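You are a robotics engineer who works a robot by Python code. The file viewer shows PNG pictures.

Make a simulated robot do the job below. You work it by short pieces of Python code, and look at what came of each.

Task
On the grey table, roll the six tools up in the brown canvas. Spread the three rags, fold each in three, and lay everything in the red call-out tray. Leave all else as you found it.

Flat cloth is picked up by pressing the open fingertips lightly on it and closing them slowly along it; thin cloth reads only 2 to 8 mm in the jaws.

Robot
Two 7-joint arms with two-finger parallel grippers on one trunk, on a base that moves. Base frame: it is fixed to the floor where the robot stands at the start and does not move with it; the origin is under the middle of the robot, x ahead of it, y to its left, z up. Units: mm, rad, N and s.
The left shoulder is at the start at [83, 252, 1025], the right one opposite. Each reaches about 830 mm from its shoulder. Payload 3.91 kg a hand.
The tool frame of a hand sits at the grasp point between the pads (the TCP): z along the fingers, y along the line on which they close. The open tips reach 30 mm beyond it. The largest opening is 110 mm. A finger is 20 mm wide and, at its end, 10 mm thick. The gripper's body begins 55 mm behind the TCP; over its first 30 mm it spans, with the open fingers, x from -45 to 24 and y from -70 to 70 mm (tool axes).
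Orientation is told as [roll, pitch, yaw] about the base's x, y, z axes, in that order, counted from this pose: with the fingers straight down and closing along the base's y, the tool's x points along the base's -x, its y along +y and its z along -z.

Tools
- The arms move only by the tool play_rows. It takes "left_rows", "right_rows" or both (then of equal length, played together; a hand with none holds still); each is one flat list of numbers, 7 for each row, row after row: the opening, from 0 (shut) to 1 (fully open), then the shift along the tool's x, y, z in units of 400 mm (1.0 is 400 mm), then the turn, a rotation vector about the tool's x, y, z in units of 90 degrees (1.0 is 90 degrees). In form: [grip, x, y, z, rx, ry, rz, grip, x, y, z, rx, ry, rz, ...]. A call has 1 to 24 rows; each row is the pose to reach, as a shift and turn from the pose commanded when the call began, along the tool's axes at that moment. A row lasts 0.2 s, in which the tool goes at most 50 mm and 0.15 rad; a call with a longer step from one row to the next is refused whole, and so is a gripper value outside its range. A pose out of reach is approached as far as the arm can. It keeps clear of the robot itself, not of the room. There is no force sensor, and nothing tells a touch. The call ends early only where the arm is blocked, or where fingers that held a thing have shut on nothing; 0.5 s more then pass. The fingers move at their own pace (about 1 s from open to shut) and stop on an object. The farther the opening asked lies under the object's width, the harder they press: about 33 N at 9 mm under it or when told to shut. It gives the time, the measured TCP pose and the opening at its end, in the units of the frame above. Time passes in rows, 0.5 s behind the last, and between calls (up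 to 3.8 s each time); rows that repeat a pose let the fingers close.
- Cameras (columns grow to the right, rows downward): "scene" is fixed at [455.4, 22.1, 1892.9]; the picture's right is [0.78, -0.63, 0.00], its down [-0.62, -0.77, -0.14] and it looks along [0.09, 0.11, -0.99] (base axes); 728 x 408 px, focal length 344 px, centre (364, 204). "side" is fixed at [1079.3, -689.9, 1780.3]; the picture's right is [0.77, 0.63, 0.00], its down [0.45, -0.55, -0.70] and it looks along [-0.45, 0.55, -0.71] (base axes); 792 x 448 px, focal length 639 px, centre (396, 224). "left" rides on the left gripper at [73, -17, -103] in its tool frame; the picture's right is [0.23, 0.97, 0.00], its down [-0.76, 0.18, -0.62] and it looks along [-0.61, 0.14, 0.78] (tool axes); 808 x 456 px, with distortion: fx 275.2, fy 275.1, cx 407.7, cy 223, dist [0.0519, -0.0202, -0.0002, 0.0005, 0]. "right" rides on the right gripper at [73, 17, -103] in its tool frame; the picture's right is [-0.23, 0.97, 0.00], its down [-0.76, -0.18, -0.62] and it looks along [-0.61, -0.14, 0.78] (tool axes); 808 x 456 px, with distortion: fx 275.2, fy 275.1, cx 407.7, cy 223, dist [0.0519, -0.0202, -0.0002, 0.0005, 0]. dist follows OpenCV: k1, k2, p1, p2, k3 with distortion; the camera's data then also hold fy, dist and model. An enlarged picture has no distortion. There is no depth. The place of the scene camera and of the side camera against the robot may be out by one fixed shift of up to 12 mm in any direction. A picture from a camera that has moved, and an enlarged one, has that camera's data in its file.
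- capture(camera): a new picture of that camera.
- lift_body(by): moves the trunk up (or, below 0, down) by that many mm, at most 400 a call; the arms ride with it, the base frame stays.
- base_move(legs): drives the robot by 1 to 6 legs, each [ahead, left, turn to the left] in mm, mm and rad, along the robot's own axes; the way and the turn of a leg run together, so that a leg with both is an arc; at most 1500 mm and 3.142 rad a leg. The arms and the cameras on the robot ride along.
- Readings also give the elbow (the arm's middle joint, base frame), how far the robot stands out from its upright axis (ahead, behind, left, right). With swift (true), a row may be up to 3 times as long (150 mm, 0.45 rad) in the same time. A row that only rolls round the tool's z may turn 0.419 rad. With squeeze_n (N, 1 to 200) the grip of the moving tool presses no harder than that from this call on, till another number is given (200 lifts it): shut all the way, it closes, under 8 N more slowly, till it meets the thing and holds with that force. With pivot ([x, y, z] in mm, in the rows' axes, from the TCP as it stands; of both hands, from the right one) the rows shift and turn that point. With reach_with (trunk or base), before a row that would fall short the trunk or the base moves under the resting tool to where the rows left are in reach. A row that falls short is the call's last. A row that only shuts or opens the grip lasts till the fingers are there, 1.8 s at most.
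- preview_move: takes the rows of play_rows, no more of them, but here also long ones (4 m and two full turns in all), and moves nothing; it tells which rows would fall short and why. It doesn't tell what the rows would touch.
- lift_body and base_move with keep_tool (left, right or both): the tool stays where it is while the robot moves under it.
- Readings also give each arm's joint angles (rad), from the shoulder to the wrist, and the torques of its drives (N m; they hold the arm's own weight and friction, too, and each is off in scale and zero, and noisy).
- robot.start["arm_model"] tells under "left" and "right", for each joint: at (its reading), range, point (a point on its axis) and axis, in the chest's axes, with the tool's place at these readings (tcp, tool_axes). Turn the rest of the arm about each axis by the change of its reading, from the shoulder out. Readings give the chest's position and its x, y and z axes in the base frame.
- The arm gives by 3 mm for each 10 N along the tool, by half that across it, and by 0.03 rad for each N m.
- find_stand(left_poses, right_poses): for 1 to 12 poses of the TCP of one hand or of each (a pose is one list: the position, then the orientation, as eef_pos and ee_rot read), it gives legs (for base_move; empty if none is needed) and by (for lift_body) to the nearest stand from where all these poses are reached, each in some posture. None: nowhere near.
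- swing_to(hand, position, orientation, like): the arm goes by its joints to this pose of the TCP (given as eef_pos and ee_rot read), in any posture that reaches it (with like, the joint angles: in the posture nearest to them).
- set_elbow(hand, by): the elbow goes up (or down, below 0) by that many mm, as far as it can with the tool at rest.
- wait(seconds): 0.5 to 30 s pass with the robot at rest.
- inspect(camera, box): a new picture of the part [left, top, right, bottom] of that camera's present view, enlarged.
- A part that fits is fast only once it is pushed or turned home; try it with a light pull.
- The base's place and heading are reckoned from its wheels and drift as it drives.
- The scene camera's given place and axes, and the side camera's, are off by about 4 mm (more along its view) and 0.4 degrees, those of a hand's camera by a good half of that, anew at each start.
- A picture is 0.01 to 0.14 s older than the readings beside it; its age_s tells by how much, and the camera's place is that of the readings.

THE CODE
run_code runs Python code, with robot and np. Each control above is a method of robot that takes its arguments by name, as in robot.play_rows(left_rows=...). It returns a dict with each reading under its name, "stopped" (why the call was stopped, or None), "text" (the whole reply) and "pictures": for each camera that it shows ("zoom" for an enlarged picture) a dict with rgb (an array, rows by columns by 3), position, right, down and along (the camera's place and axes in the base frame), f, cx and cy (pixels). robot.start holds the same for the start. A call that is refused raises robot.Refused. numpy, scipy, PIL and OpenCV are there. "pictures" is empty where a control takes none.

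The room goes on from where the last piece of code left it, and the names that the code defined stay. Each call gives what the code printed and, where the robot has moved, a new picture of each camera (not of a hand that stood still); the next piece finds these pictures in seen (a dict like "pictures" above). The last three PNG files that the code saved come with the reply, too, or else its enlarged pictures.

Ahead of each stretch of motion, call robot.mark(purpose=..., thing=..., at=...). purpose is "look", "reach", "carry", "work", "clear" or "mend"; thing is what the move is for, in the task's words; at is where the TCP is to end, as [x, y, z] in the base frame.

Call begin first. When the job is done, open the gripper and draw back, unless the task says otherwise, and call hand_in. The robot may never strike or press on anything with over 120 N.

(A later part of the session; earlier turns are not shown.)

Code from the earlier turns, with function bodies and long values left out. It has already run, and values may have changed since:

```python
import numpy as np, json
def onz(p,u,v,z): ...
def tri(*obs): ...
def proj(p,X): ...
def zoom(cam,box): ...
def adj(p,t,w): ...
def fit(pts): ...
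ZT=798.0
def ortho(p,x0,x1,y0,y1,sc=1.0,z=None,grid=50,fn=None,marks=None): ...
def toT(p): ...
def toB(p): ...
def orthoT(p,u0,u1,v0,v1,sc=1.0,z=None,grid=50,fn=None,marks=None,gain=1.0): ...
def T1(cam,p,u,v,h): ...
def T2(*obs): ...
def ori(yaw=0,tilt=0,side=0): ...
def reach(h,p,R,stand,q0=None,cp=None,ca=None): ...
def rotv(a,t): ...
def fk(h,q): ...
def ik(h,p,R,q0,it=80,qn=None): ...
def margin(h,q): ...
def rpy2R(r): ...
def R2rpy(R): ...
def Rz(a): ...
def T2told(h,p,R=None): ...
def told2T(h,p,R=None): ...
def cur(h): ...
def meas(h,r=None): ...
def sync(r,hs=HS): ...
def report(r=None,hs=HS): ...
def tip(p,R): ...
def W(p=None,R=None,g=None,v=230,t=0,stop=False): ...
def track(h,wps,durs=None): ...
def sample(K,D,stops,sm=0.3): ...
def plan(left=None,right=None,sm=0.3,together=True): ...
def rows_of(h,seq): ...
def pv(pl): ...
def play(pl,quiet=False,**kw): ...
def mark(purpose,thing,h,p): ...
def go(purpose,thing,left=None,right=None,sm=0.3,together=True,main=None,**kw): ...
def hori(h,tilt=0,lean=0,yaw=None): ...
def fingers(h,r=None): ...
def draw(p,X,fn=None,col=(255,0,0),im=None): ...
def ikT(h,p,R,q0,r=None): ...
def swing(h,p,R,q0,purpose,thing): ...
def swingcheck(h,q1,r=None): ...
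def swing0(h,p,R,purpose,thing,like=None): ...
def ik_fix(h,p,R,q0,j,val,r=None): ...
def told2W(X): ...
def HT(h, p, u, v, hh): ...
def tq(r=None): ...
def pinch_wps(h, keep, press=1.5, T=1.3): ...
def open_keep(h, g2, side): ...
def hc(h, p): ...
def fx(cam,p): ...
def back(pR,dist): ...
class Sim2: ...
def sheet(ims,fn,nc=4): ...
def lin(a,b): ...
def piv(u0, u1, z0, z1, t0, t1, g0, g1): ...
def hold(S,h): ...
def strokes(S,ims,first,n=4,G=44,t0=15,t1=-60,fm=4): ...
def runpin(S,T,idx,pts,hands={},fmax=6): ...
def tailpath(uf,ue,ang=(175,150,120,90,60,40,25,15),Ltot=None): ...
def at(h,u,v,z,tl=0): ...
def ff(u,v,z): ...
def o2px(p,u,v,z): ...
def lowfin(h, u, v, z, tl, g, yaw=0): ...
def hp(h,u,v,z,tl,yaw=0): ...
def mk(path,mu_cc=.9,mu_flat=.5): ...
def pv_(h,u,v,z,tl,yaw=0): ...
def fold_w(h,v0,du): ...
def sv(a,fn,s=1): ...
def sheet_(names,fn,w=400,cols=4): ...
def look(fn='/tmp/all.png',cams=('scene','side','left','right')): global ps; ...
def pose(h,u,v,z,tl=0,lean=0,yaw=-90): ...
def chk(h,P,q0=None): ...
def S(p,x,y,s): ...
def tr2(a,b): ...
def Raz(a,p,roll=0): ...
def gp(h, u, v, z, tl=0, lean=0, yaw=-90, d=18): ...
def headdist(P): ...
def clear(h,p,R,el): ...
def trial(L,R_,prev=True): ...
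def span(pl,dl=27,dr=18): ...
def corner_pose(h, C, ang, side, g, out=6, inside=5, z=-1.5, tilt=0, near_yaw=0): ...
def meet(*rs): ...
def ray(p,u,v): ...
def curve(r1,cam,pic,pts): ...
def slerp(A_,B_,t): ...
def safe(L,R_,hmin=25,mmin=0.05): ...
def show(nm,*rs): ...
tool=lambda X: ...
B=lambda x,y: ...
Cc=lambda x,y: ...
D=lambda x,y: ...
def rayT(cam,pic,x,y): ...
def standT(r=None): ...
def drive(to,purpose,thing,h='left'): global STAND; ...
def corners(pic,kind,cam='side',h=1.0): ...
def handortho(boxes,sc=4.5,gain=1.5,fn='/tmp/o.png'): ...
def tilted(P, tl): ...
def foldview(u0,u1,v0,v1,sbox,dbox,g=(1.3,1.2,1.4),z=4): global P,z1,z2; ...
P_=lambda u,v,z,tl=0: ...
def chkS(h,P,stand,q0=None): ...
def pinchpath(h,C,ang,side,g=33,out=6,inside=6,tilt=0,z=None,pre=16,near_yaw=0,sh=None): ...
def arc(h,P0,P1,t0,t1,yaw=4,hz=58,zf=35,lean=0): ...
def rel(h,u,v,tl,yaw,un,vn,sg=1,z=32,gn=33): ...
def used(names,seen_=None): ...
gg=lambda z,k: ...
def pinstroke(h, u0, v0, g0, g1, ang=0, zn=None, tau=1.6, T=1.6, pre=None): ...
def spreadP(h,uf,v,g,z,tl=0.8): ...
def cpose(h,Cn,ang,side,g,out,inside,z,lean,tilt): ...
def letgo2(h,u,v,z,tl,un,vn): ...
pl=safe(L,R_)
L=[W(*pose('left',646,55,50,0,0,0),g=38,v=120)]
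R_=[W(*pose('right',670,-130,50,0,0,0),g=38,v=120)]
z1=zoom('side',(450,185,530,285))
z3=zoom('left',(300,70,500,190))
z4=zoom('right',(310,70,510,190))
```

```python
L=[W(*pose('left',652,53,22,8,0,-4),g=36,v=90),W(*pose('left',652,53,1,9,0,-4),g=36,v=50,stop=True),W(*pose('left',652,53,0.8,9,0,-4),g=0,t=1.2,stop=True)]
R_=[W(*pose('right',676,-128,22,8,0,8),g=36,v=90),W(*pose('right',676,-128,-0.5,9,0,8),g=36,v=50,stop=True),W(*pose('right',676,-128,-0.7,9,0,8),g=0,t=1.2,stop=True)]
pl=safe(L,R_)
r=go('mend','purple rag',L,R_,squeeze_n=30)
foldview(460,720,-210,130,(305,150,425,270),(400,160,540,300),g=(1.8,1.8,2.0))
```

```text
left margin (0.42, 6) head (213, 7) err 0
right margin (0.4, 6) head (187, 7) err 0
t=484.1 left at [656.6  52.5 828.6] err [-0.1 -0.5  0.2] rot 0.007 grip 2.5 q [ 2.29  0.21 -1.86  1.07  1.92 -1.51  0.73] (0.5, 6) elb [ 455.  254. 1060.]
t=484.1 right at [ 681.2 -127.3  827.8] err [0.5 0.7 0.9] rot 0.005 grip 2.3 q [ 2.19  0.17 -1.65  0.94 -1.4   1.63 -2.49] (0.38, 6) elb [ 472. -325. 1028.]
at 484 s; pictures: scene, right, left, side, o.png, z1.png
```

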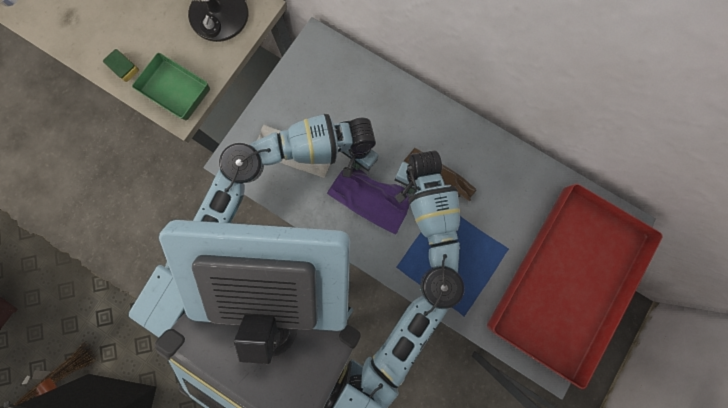

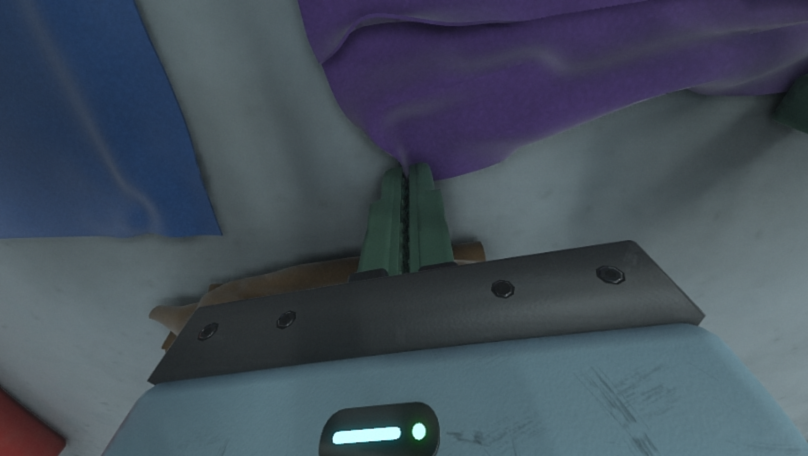

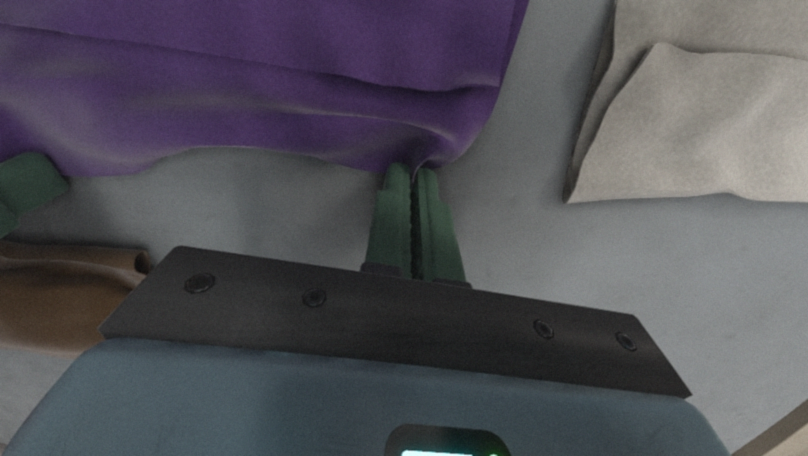

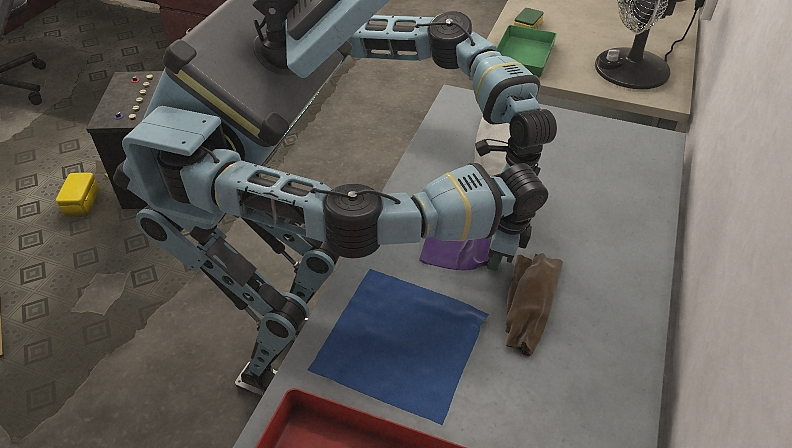

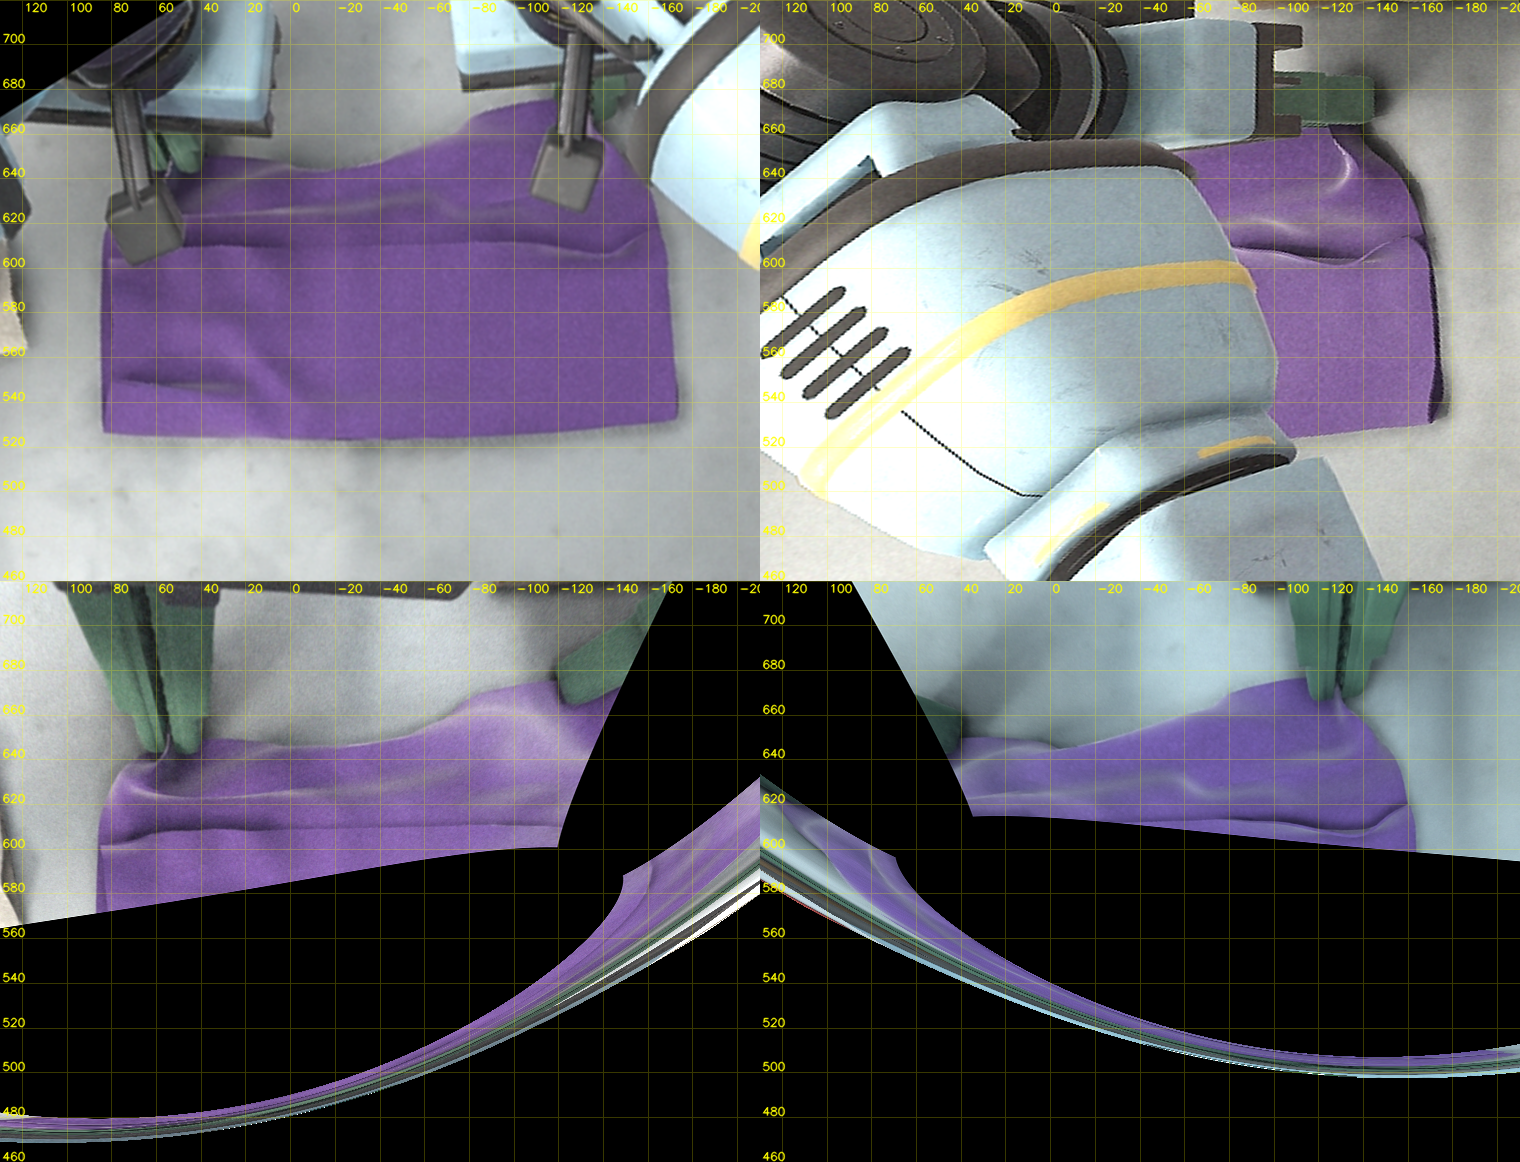

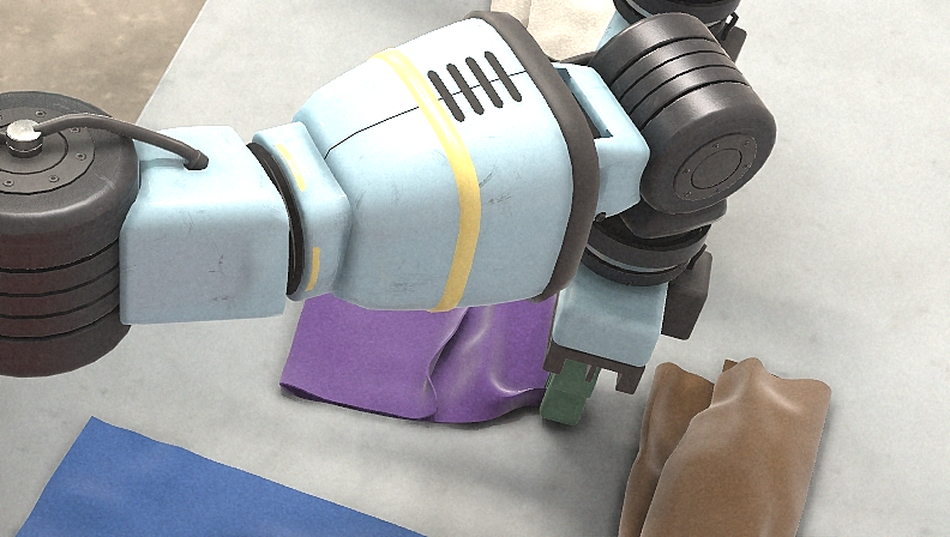

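```python
L=[W(*pose('left',660,57,22,4,0,-1),v=70),W(*pose('left',636,57,48,-20,0,1),v=100),W(*pose('left',594,56,52,-46,0,2),v=100),W(*pose('left',564,56,36,-56,0,2),v=70)]
R_=[W(*pose('right',677,-135,22,4,0,5),v=70),W(*pose('right',648,-137,50,-20,0,3),v=100),W(*pose('right',603,-138,54,-46,0,2),v=100),W(*pose('right',571,-138,36,-56,0,2),v=70)]
pl=safe(L,R_); print(span(pl,27,27))
r=go('work','purple rag',L,R_)
foldview(460,720,-210,130,(305,150,425,270),(400,160,540,300),g=(1.8,1.8,2.0))
```

```text
left margin (0.17, 4) head (203, 4) err 0
right margin (0.18, 4) head (135, 5) err 0
[185. 189. 193. 193. 194. 194. 194. 194. 194. 194. 194. 194. 194.]
t=487.1 left at [538.9  55.6 850.8] err [-0.2 -0.4  0. ] rot 0.005 grip 2.5 q [ 2.48  0.4  -2.14  2.34  0.56 -1.5   2.19] (0.17, 4) elb [ 430.  320. 1111.]
t=487.1 right at [ 546.4 -137.5  850.7] err [ 0.2  0.5 -0.1] rot 0.004 grip 2.3 q [ 2.3   0.47 -1.95  2.34 -2.62  1.64 -1.18] (0.18, 4) elb [ 449. -424. 1054.]
at 487 s; pictures: scene, right, left, side, o.png, z1.png
```

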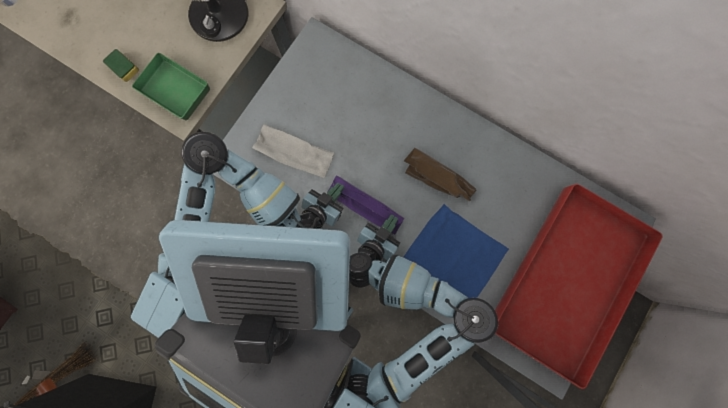

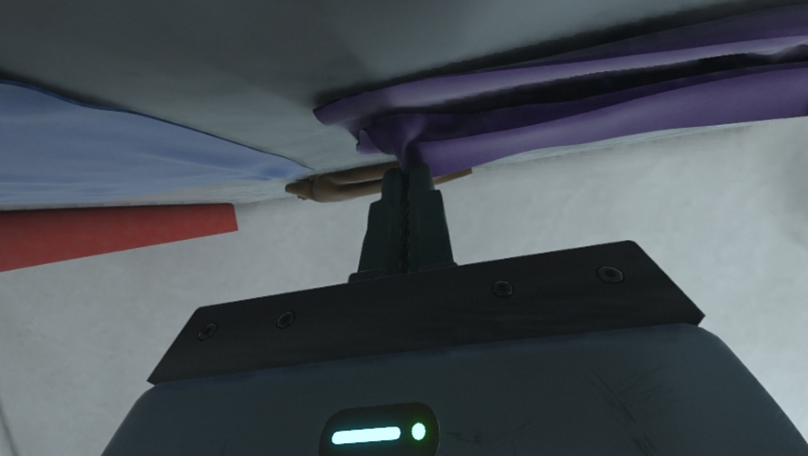

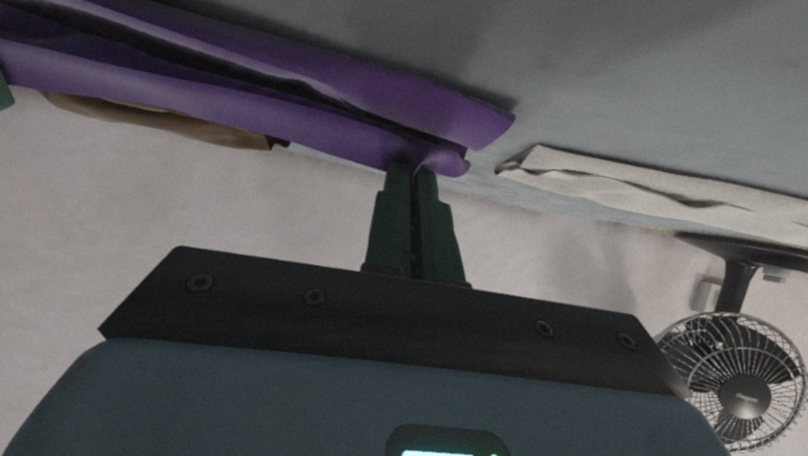

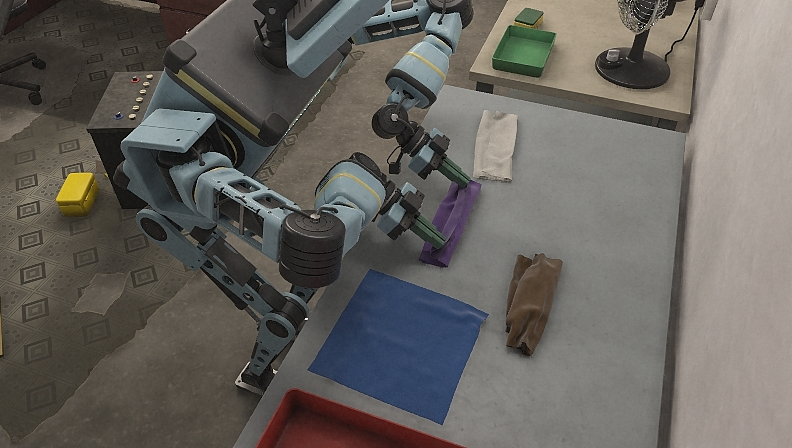

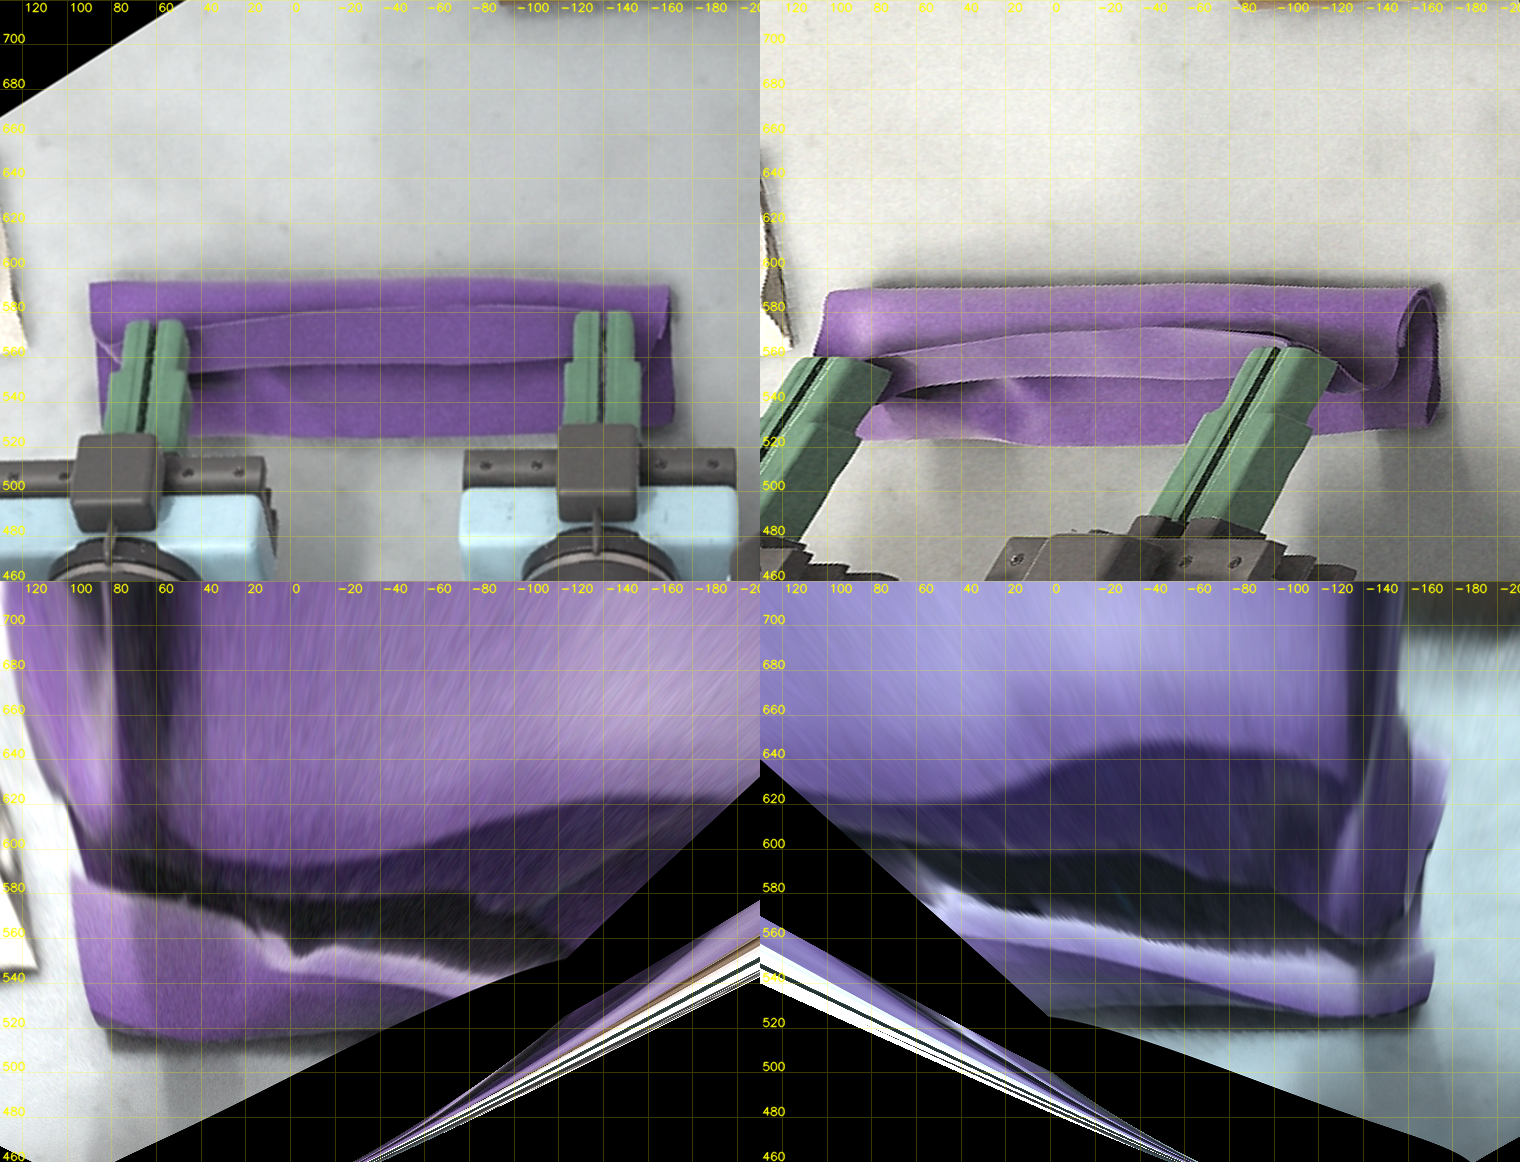

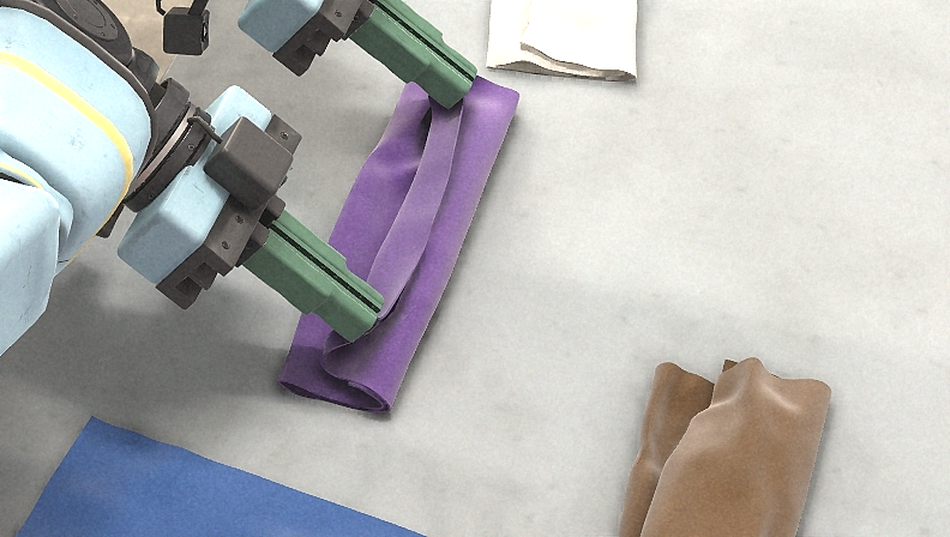

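```python
def letgo3(h,u,v,z,tl,un,vn):
    P=lambda u_,v_,z_,t_,y_=2: pose(h,u_,v_,z_,t_,0,y_)
    return [W(*P(u-2,v,z+1,tl+1),g=24,t=0.6),W(*P(u-18,v,z+22,tl*0.8),g=24,v=70),W(*P(un,vn,72,-8,0),g=24,v=130)]
L=letgo3('left',564,56,36,-56,556,52); R_=letgo3('right',571,-138,36,-56,560,-140)
pl=safe(L,R_); print(len(pl['left']))
r=go('clear','purple rag',L,R_)
foldview(460,720,-210,130,(305,150,425,270),(400,160,540,300),g=(1.8,1.8,2.0))
```

```text
left margin (0.16, 4) head (166, 4) err 0
right margin (0.17, 4) head (106, 5) err 0
12
t=490.7 left at [552.6  52.5 899.8] err [0.7 0.5 0.1] rot 0.000 grip 24.5 q [ 2.57  0.46 -1.87  1.85  1.75 -1.33  1.32] (0.4, 1) elb [ 414.  335. 1141.]
t=490.7 right at [ 556.1 -138.7  900.3] err [0.3 1.3 0.6] rot 0.007 grip 24.3 q [ 2.37  0.51 -1.62  1.87 -1.52  1.53 -1.77] (0.48, 6) elb [ 440. -435. 1085.]
at 491 s; pictures: scene, right, left, side, o.png, z1.png
```

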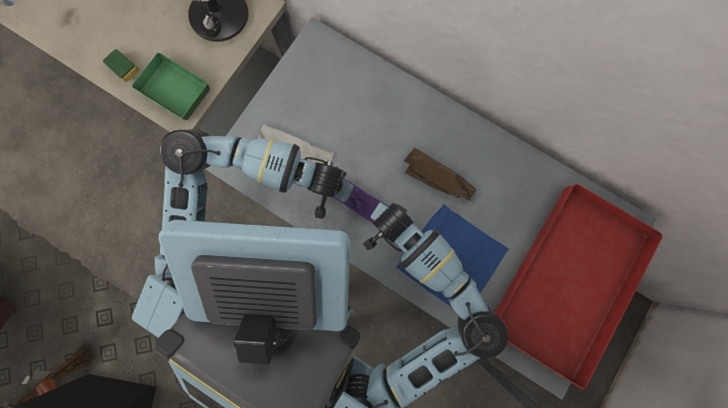

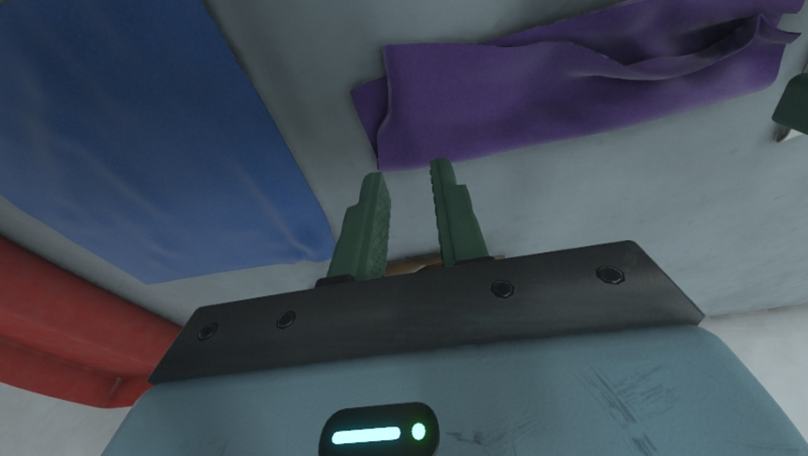

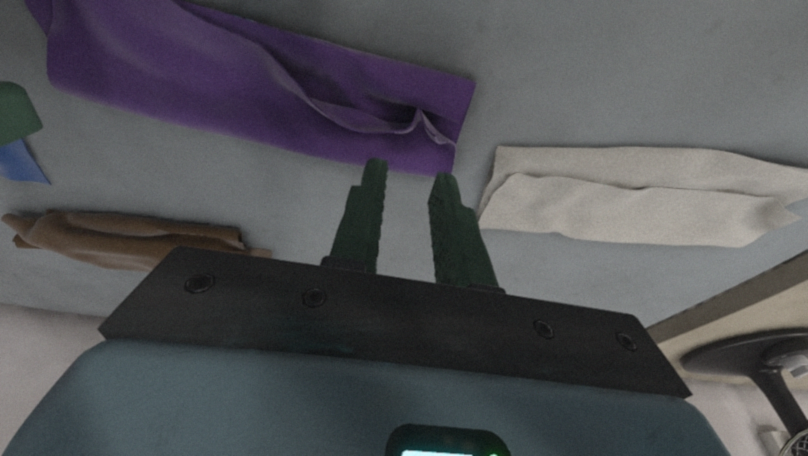

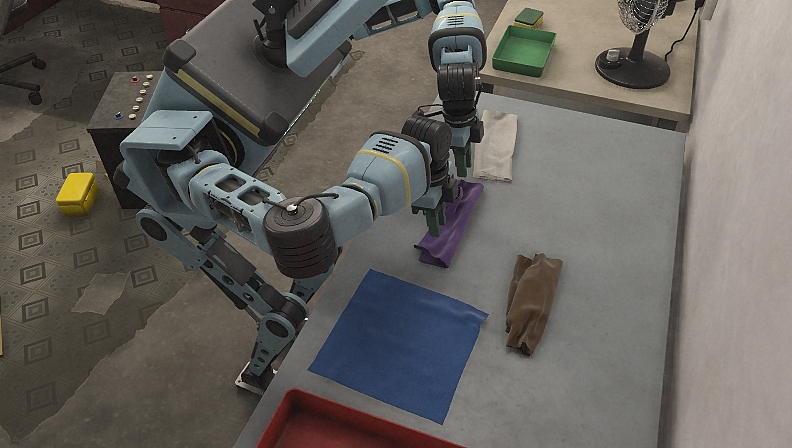

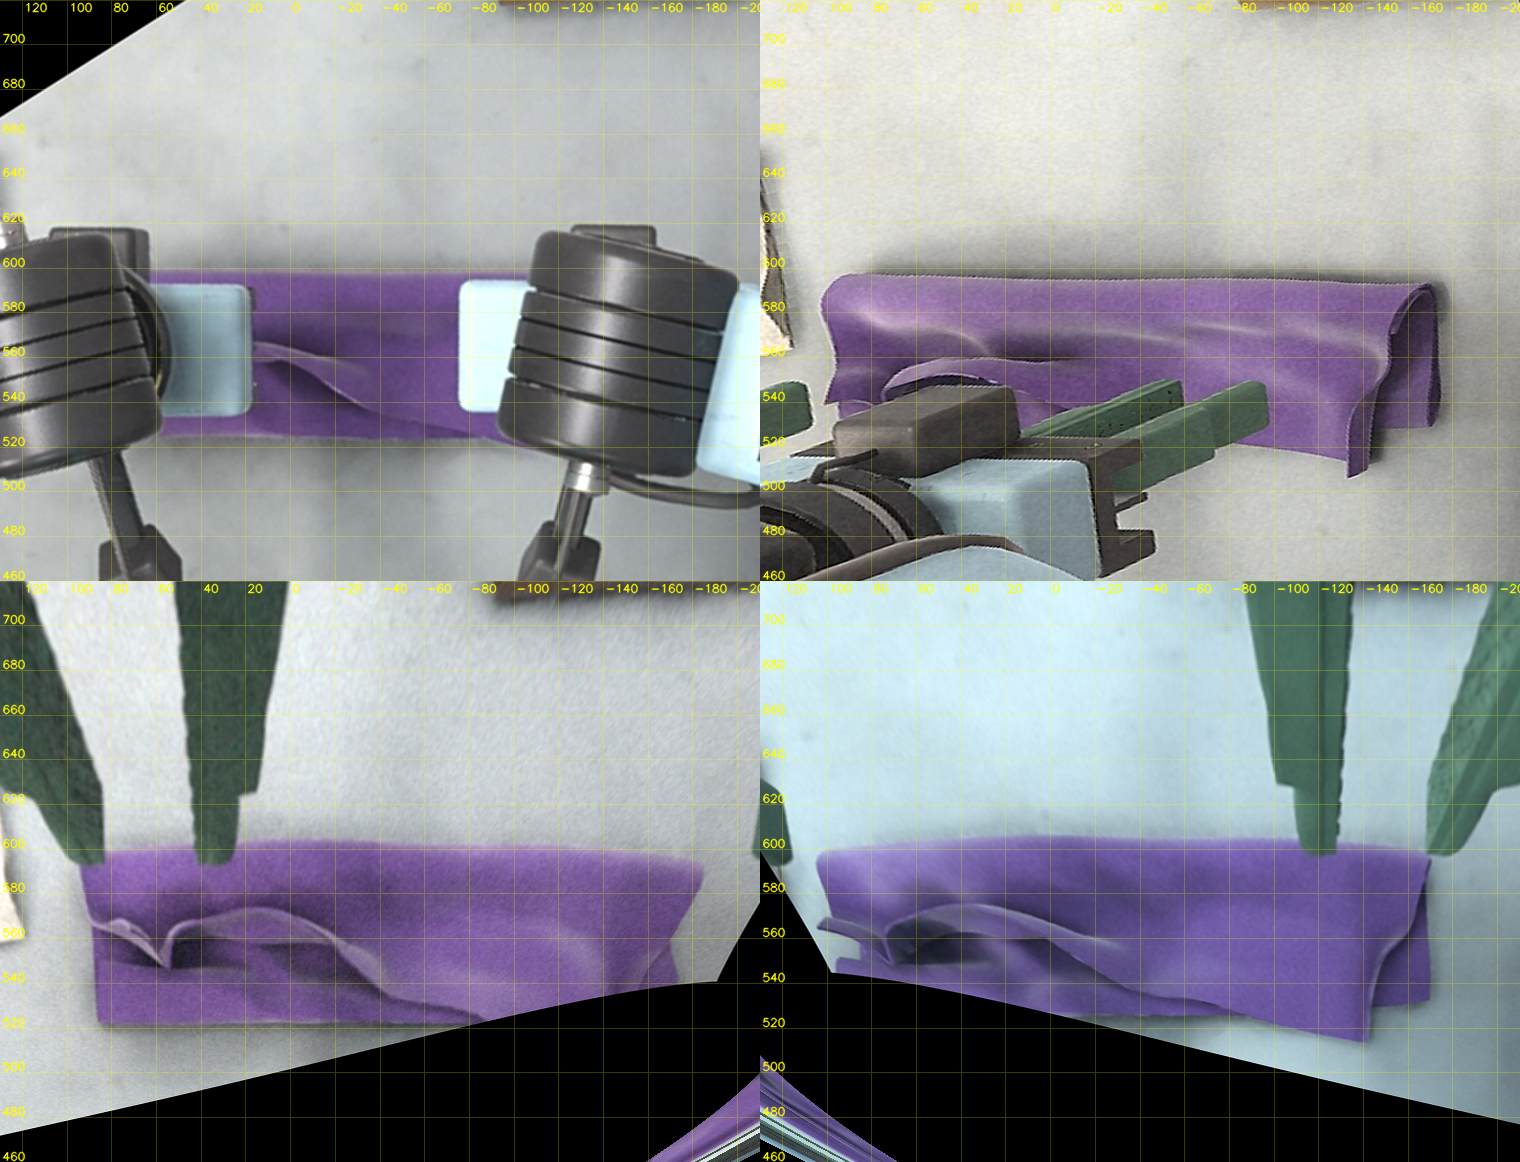

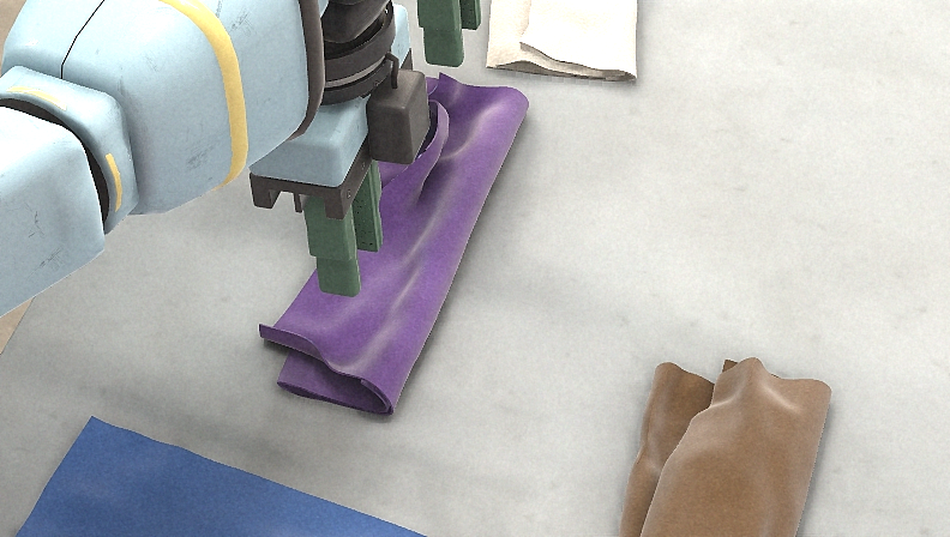

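```python
def pinstroke2(h,u0,v0,ang,zn,tau=2.0,near_yaw=-45):
    e=np.array([np.cos(np.radians(ang)),np.sin(np.radians(ang))])
    Rr=Rz(np.radians(ang))@hori(h,-tau,0,-90)
    if round((near_yaw-(ang-90))/180)%2: Rr=Rr@Rz(np.pi)
    def P(g,dz=0,du=0):
        c=np.array([u0,v0])+e*(g/2+du); return tip([c[0],c[1],ZT+zn+dz+(g/2+5)*np.sin(np.radians(tau))],Rr),Rr
    return P
PL=pinstroke2('left',585,42,174,1.5,near_yaw=-90); PR=pinstroke2('right',580,-108,-143,0.5,near_yaw=-50)
print(PL(12)[1].round(2),PR(12)[1].round(2))
L=[W(*PL(5,42,-4),g=5,v=120),W(*PL(5,22,-3),g=5,v=70),W(*PL(5),g=5,v=40,stop=True),W(*PL(78),g=78,t=1.6,stop=True),W(*PL(78,22),g=78,v=70),W(*PL(70,75),g=50,v=140)]
R_=[W(*PR(12,42,-2),g=12,v=120),W(*PR(12,22,-1),g=12,v=70),W(*PR(12),g=12,v=40,stop=True),W(*PR(84),g=84,t=1.6,stop=True),W(*PR(84,22),g=84,v=70),W(*PR(70,75),g=50,v=140)]
pl=safe(L,R_); print(len(pl['left']),[round(a[2]) for a in pl['left']]); print(span(pl,-70,-70).min())
```

```text
[[ 0.1   0.99 -0.03]
 [ 0.99 -0.1   0.  ]
 [ 0.   -0.03 -1.  ]] [[-0.6   0.8  -0.03]
 [ 0.8   0.6  -0.02]
 [ 0.   -0.03 -1.  ]]
left margin (0.44, 6) head (178, 5) err 0
right margin (0.45, 6) head (136, 5) err 0
33 [24, 24, 19, 19, 19, 15, 15, 15, 10, 10, 10, 10, 5, 5, 5, 5, 5, 5, 14, 22, 31, 39, 48, 57, 65, 74, 78, 78, 78, 72, 57, 50, 50]
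151.0
at 491 s; pictures: none, as the robot has not moved
```

```python
PL=pinstroke2('left',585,45,174,1.5,near_yaw=-90); PR=pinstroke2('right',572,-114,-128,0.5,near_yaw=-40)
L=[W(*PL(5,42,-4),g=5,v=120),W(*PL(5,22,-3),g=5,v=70),W(*PL(5),g=5,v=40,stop=True),W(*PL(78),g=78,t=1.6,stop=True),W(*PL(78,22),g=78,v=70),W(*PL(70,75),g=50,v=140)]
R_=[W(*PR(12,42,-2),g=12,v=120),W(*PR(12,22,-1),g=12,v=70),W(*PR(12),g=12,v=40,stop=True),W(*PR(78),g=78,t=1.6,stop=True),W(*PR(78,22),g=78,v=70),W(*PR(70,75),g=50,v=140)]
pl=safe(L,R_)
r=go('work','purple rag',L,R_)
foldview(460,720,-210,130,(305,150,425,270),(400,160,540,300),g=(1.8,1.8,2.0))
```

```text
left margin (0.44, 6) head (178, 5) err 0
right margin (0.44, 6) head (136, 5) err 0
t=498.3 left at [551.2  49.  906.1] err [0.  0.4 0.2] rot 0.003 grip 49.6 q [ 2.46  0.44 -1.74  1.71  1.86 -1.5  -0.45] (0.5, 1) elb [ 426.  327. 1114.]
t=498.3 right at [ 551.1 -139.5  905.4] err [0.1 1.2 0.5] rot 0.006 grip 50.0 q [ 2.39  0.47 -1.64  1.76 -1.36  1.6  -1.18] (0.41, 6) elb [ 444. -423. 1090.]
at 498 s; pictures: scene, right, left, side, o.png, z1.png
```

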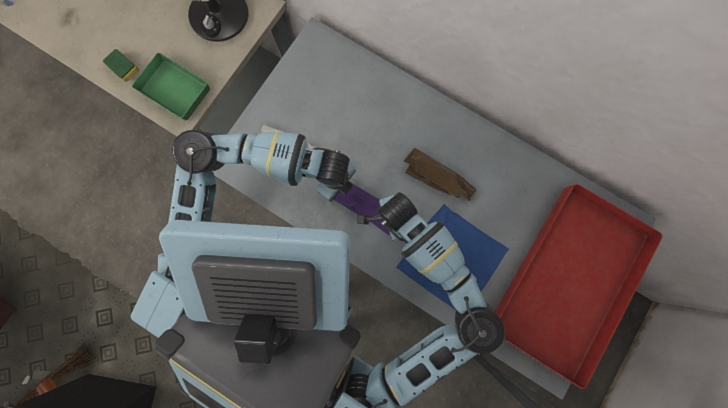

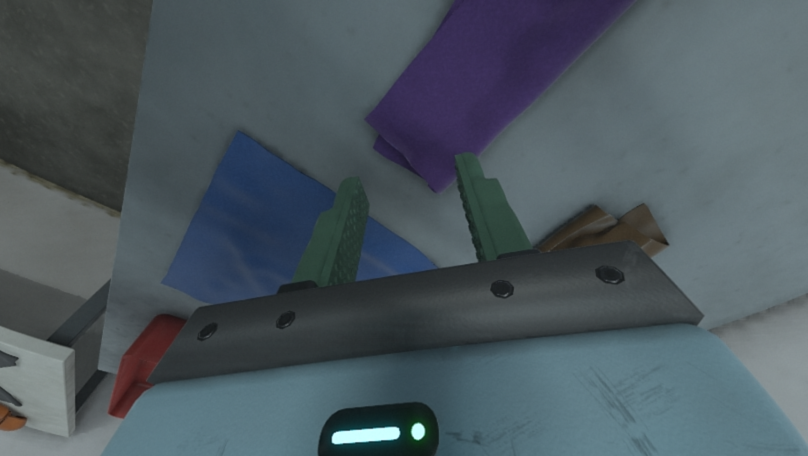

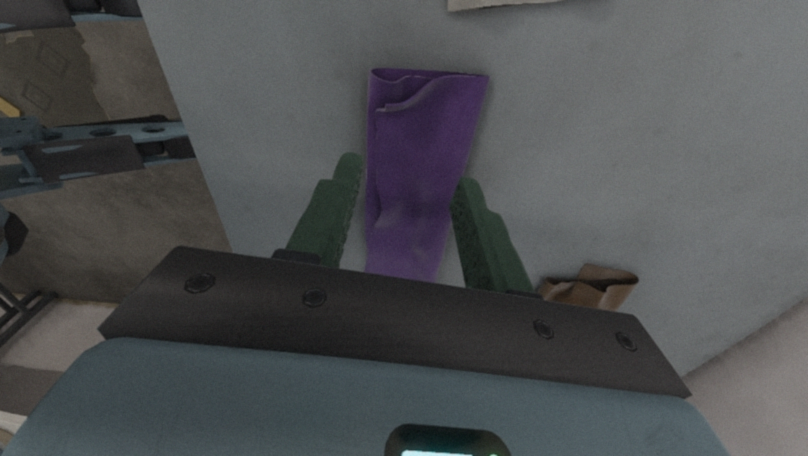

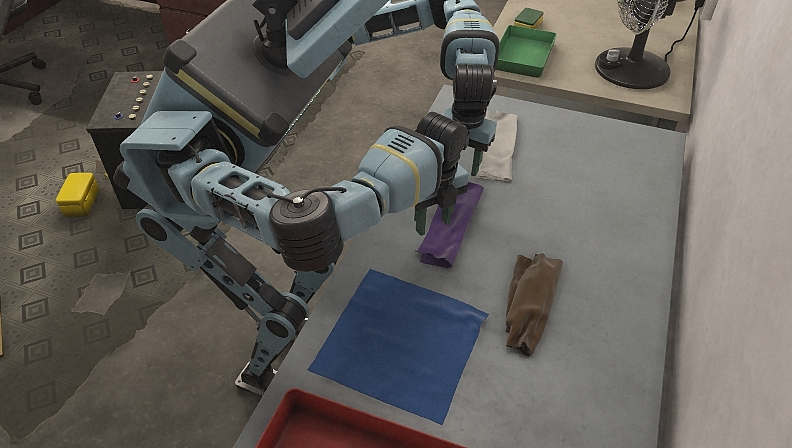

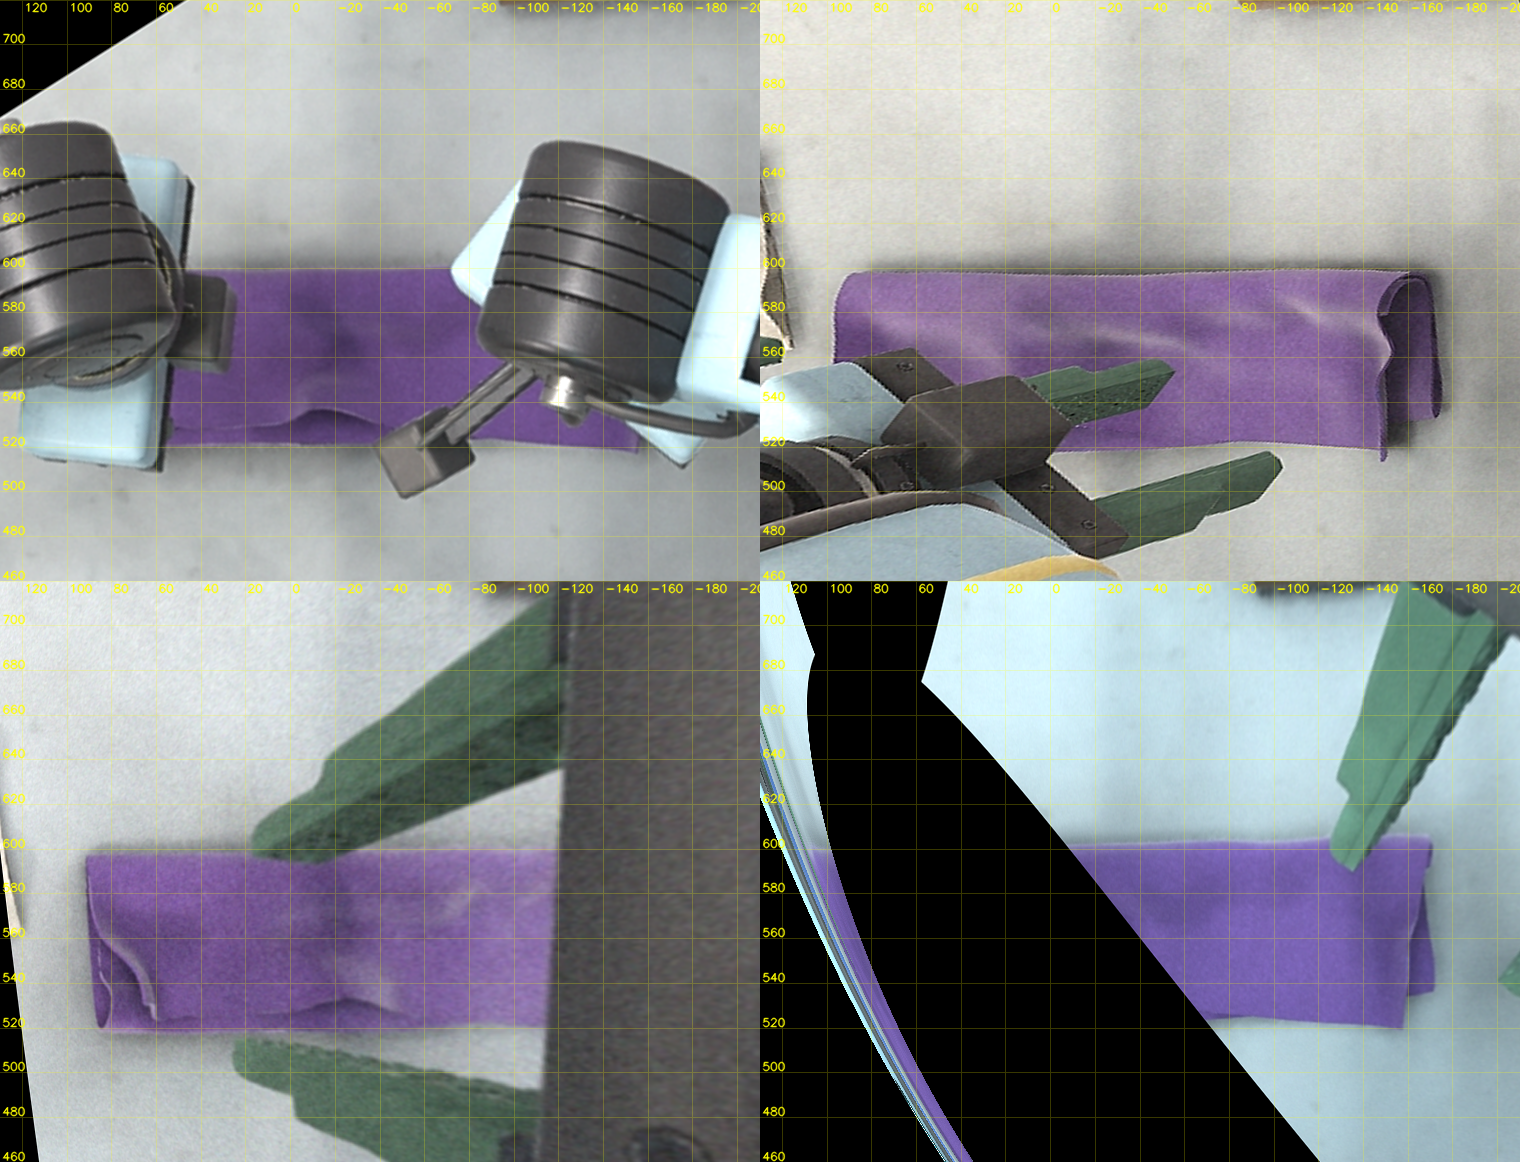

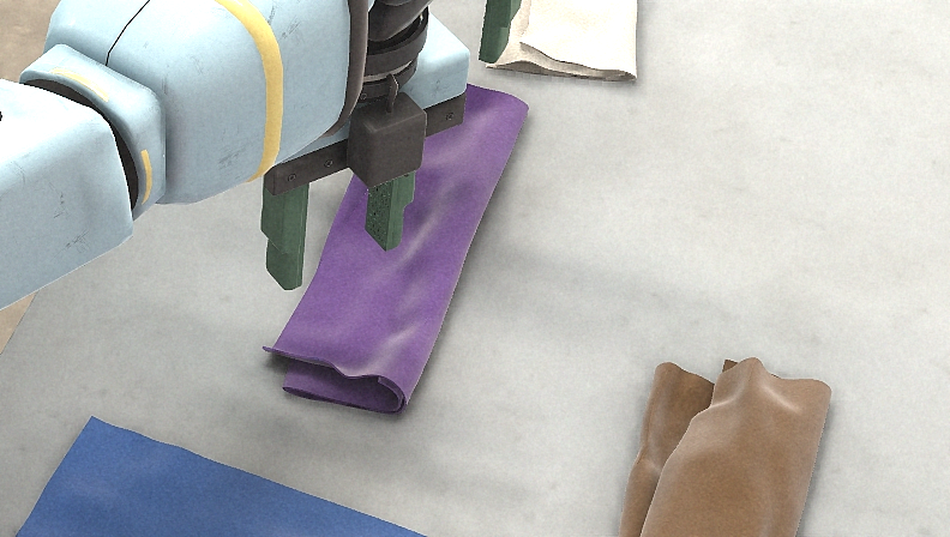

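```python
zs=zoom('side',(290,260,510,440)); cb,_A,_=corners(zs,'blue'); print(cb)
drive((50,-358),'reach','blue rag')
L=[W(*pose('left',462,-250,55,-14,0,-3),g=31,v=170)]
R_=[W(*pose('right',450,-455,55,-14,0,-3),g=31,v=170)]
safe(L,R_); r=go('reach','blue rag',L,R_)
handortho({'left':(470,-255),'right':(460,-470)},gain=2.0)
```

```text
{'NL': array([ 445.4, -225.9]), 'NR': array([ 432. , -479.6]), 'FL': array([ 695.6, -251.7]), 'FR': array([ 683.1, -495.7])}
stand [  47.4 -360.6] heading 0.014 None
t=501.9 left at [ 554.9 -268.1  906. ] err [0. 0. 0.] rot 0.000 grip 49.6 q [ 2.46  0.44 -1.74  1.71  1.86 -1.5  -0.45] (0.5, 1) elb [ 431.   11. 1114.]
t=501.9 right at [ 554.  -456.8  905. ] err [0. 0. 0.] rot 0.000 grip 50.0 q [ 2.39  0.47 -1.64  1.76 -1.36  1.6  -1.18] (0.41, 6) elb [ 445. -739. 1090.]
left margin (0.21, 4) head (139, 4) err 0
right margin (0.18, 4) head (75, 4) err 0
t=505.2 left at [ 455.6 -250.1  882. ] err [ 0.9 -0.1 -0.1] rot 0.003 grip 30.6 q [ 2.61  0.56 -1.88  2.3   1.56 -1.31  1.66] (0.21, 4) elb [ 402.   47. 1147.]
t=505.2 right at [ 443.  -454.3  882.8] err [0.3 0.7 0.7] rot 0.006 grip 31.0 q [ 2.42  0.53 -1.65  2.33 -1.62  1.52 -1.28] (0.18, 4) elb [ 437. -758. 1096.]
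at 505 s; pictures: scene, right, left, side, o.png
```

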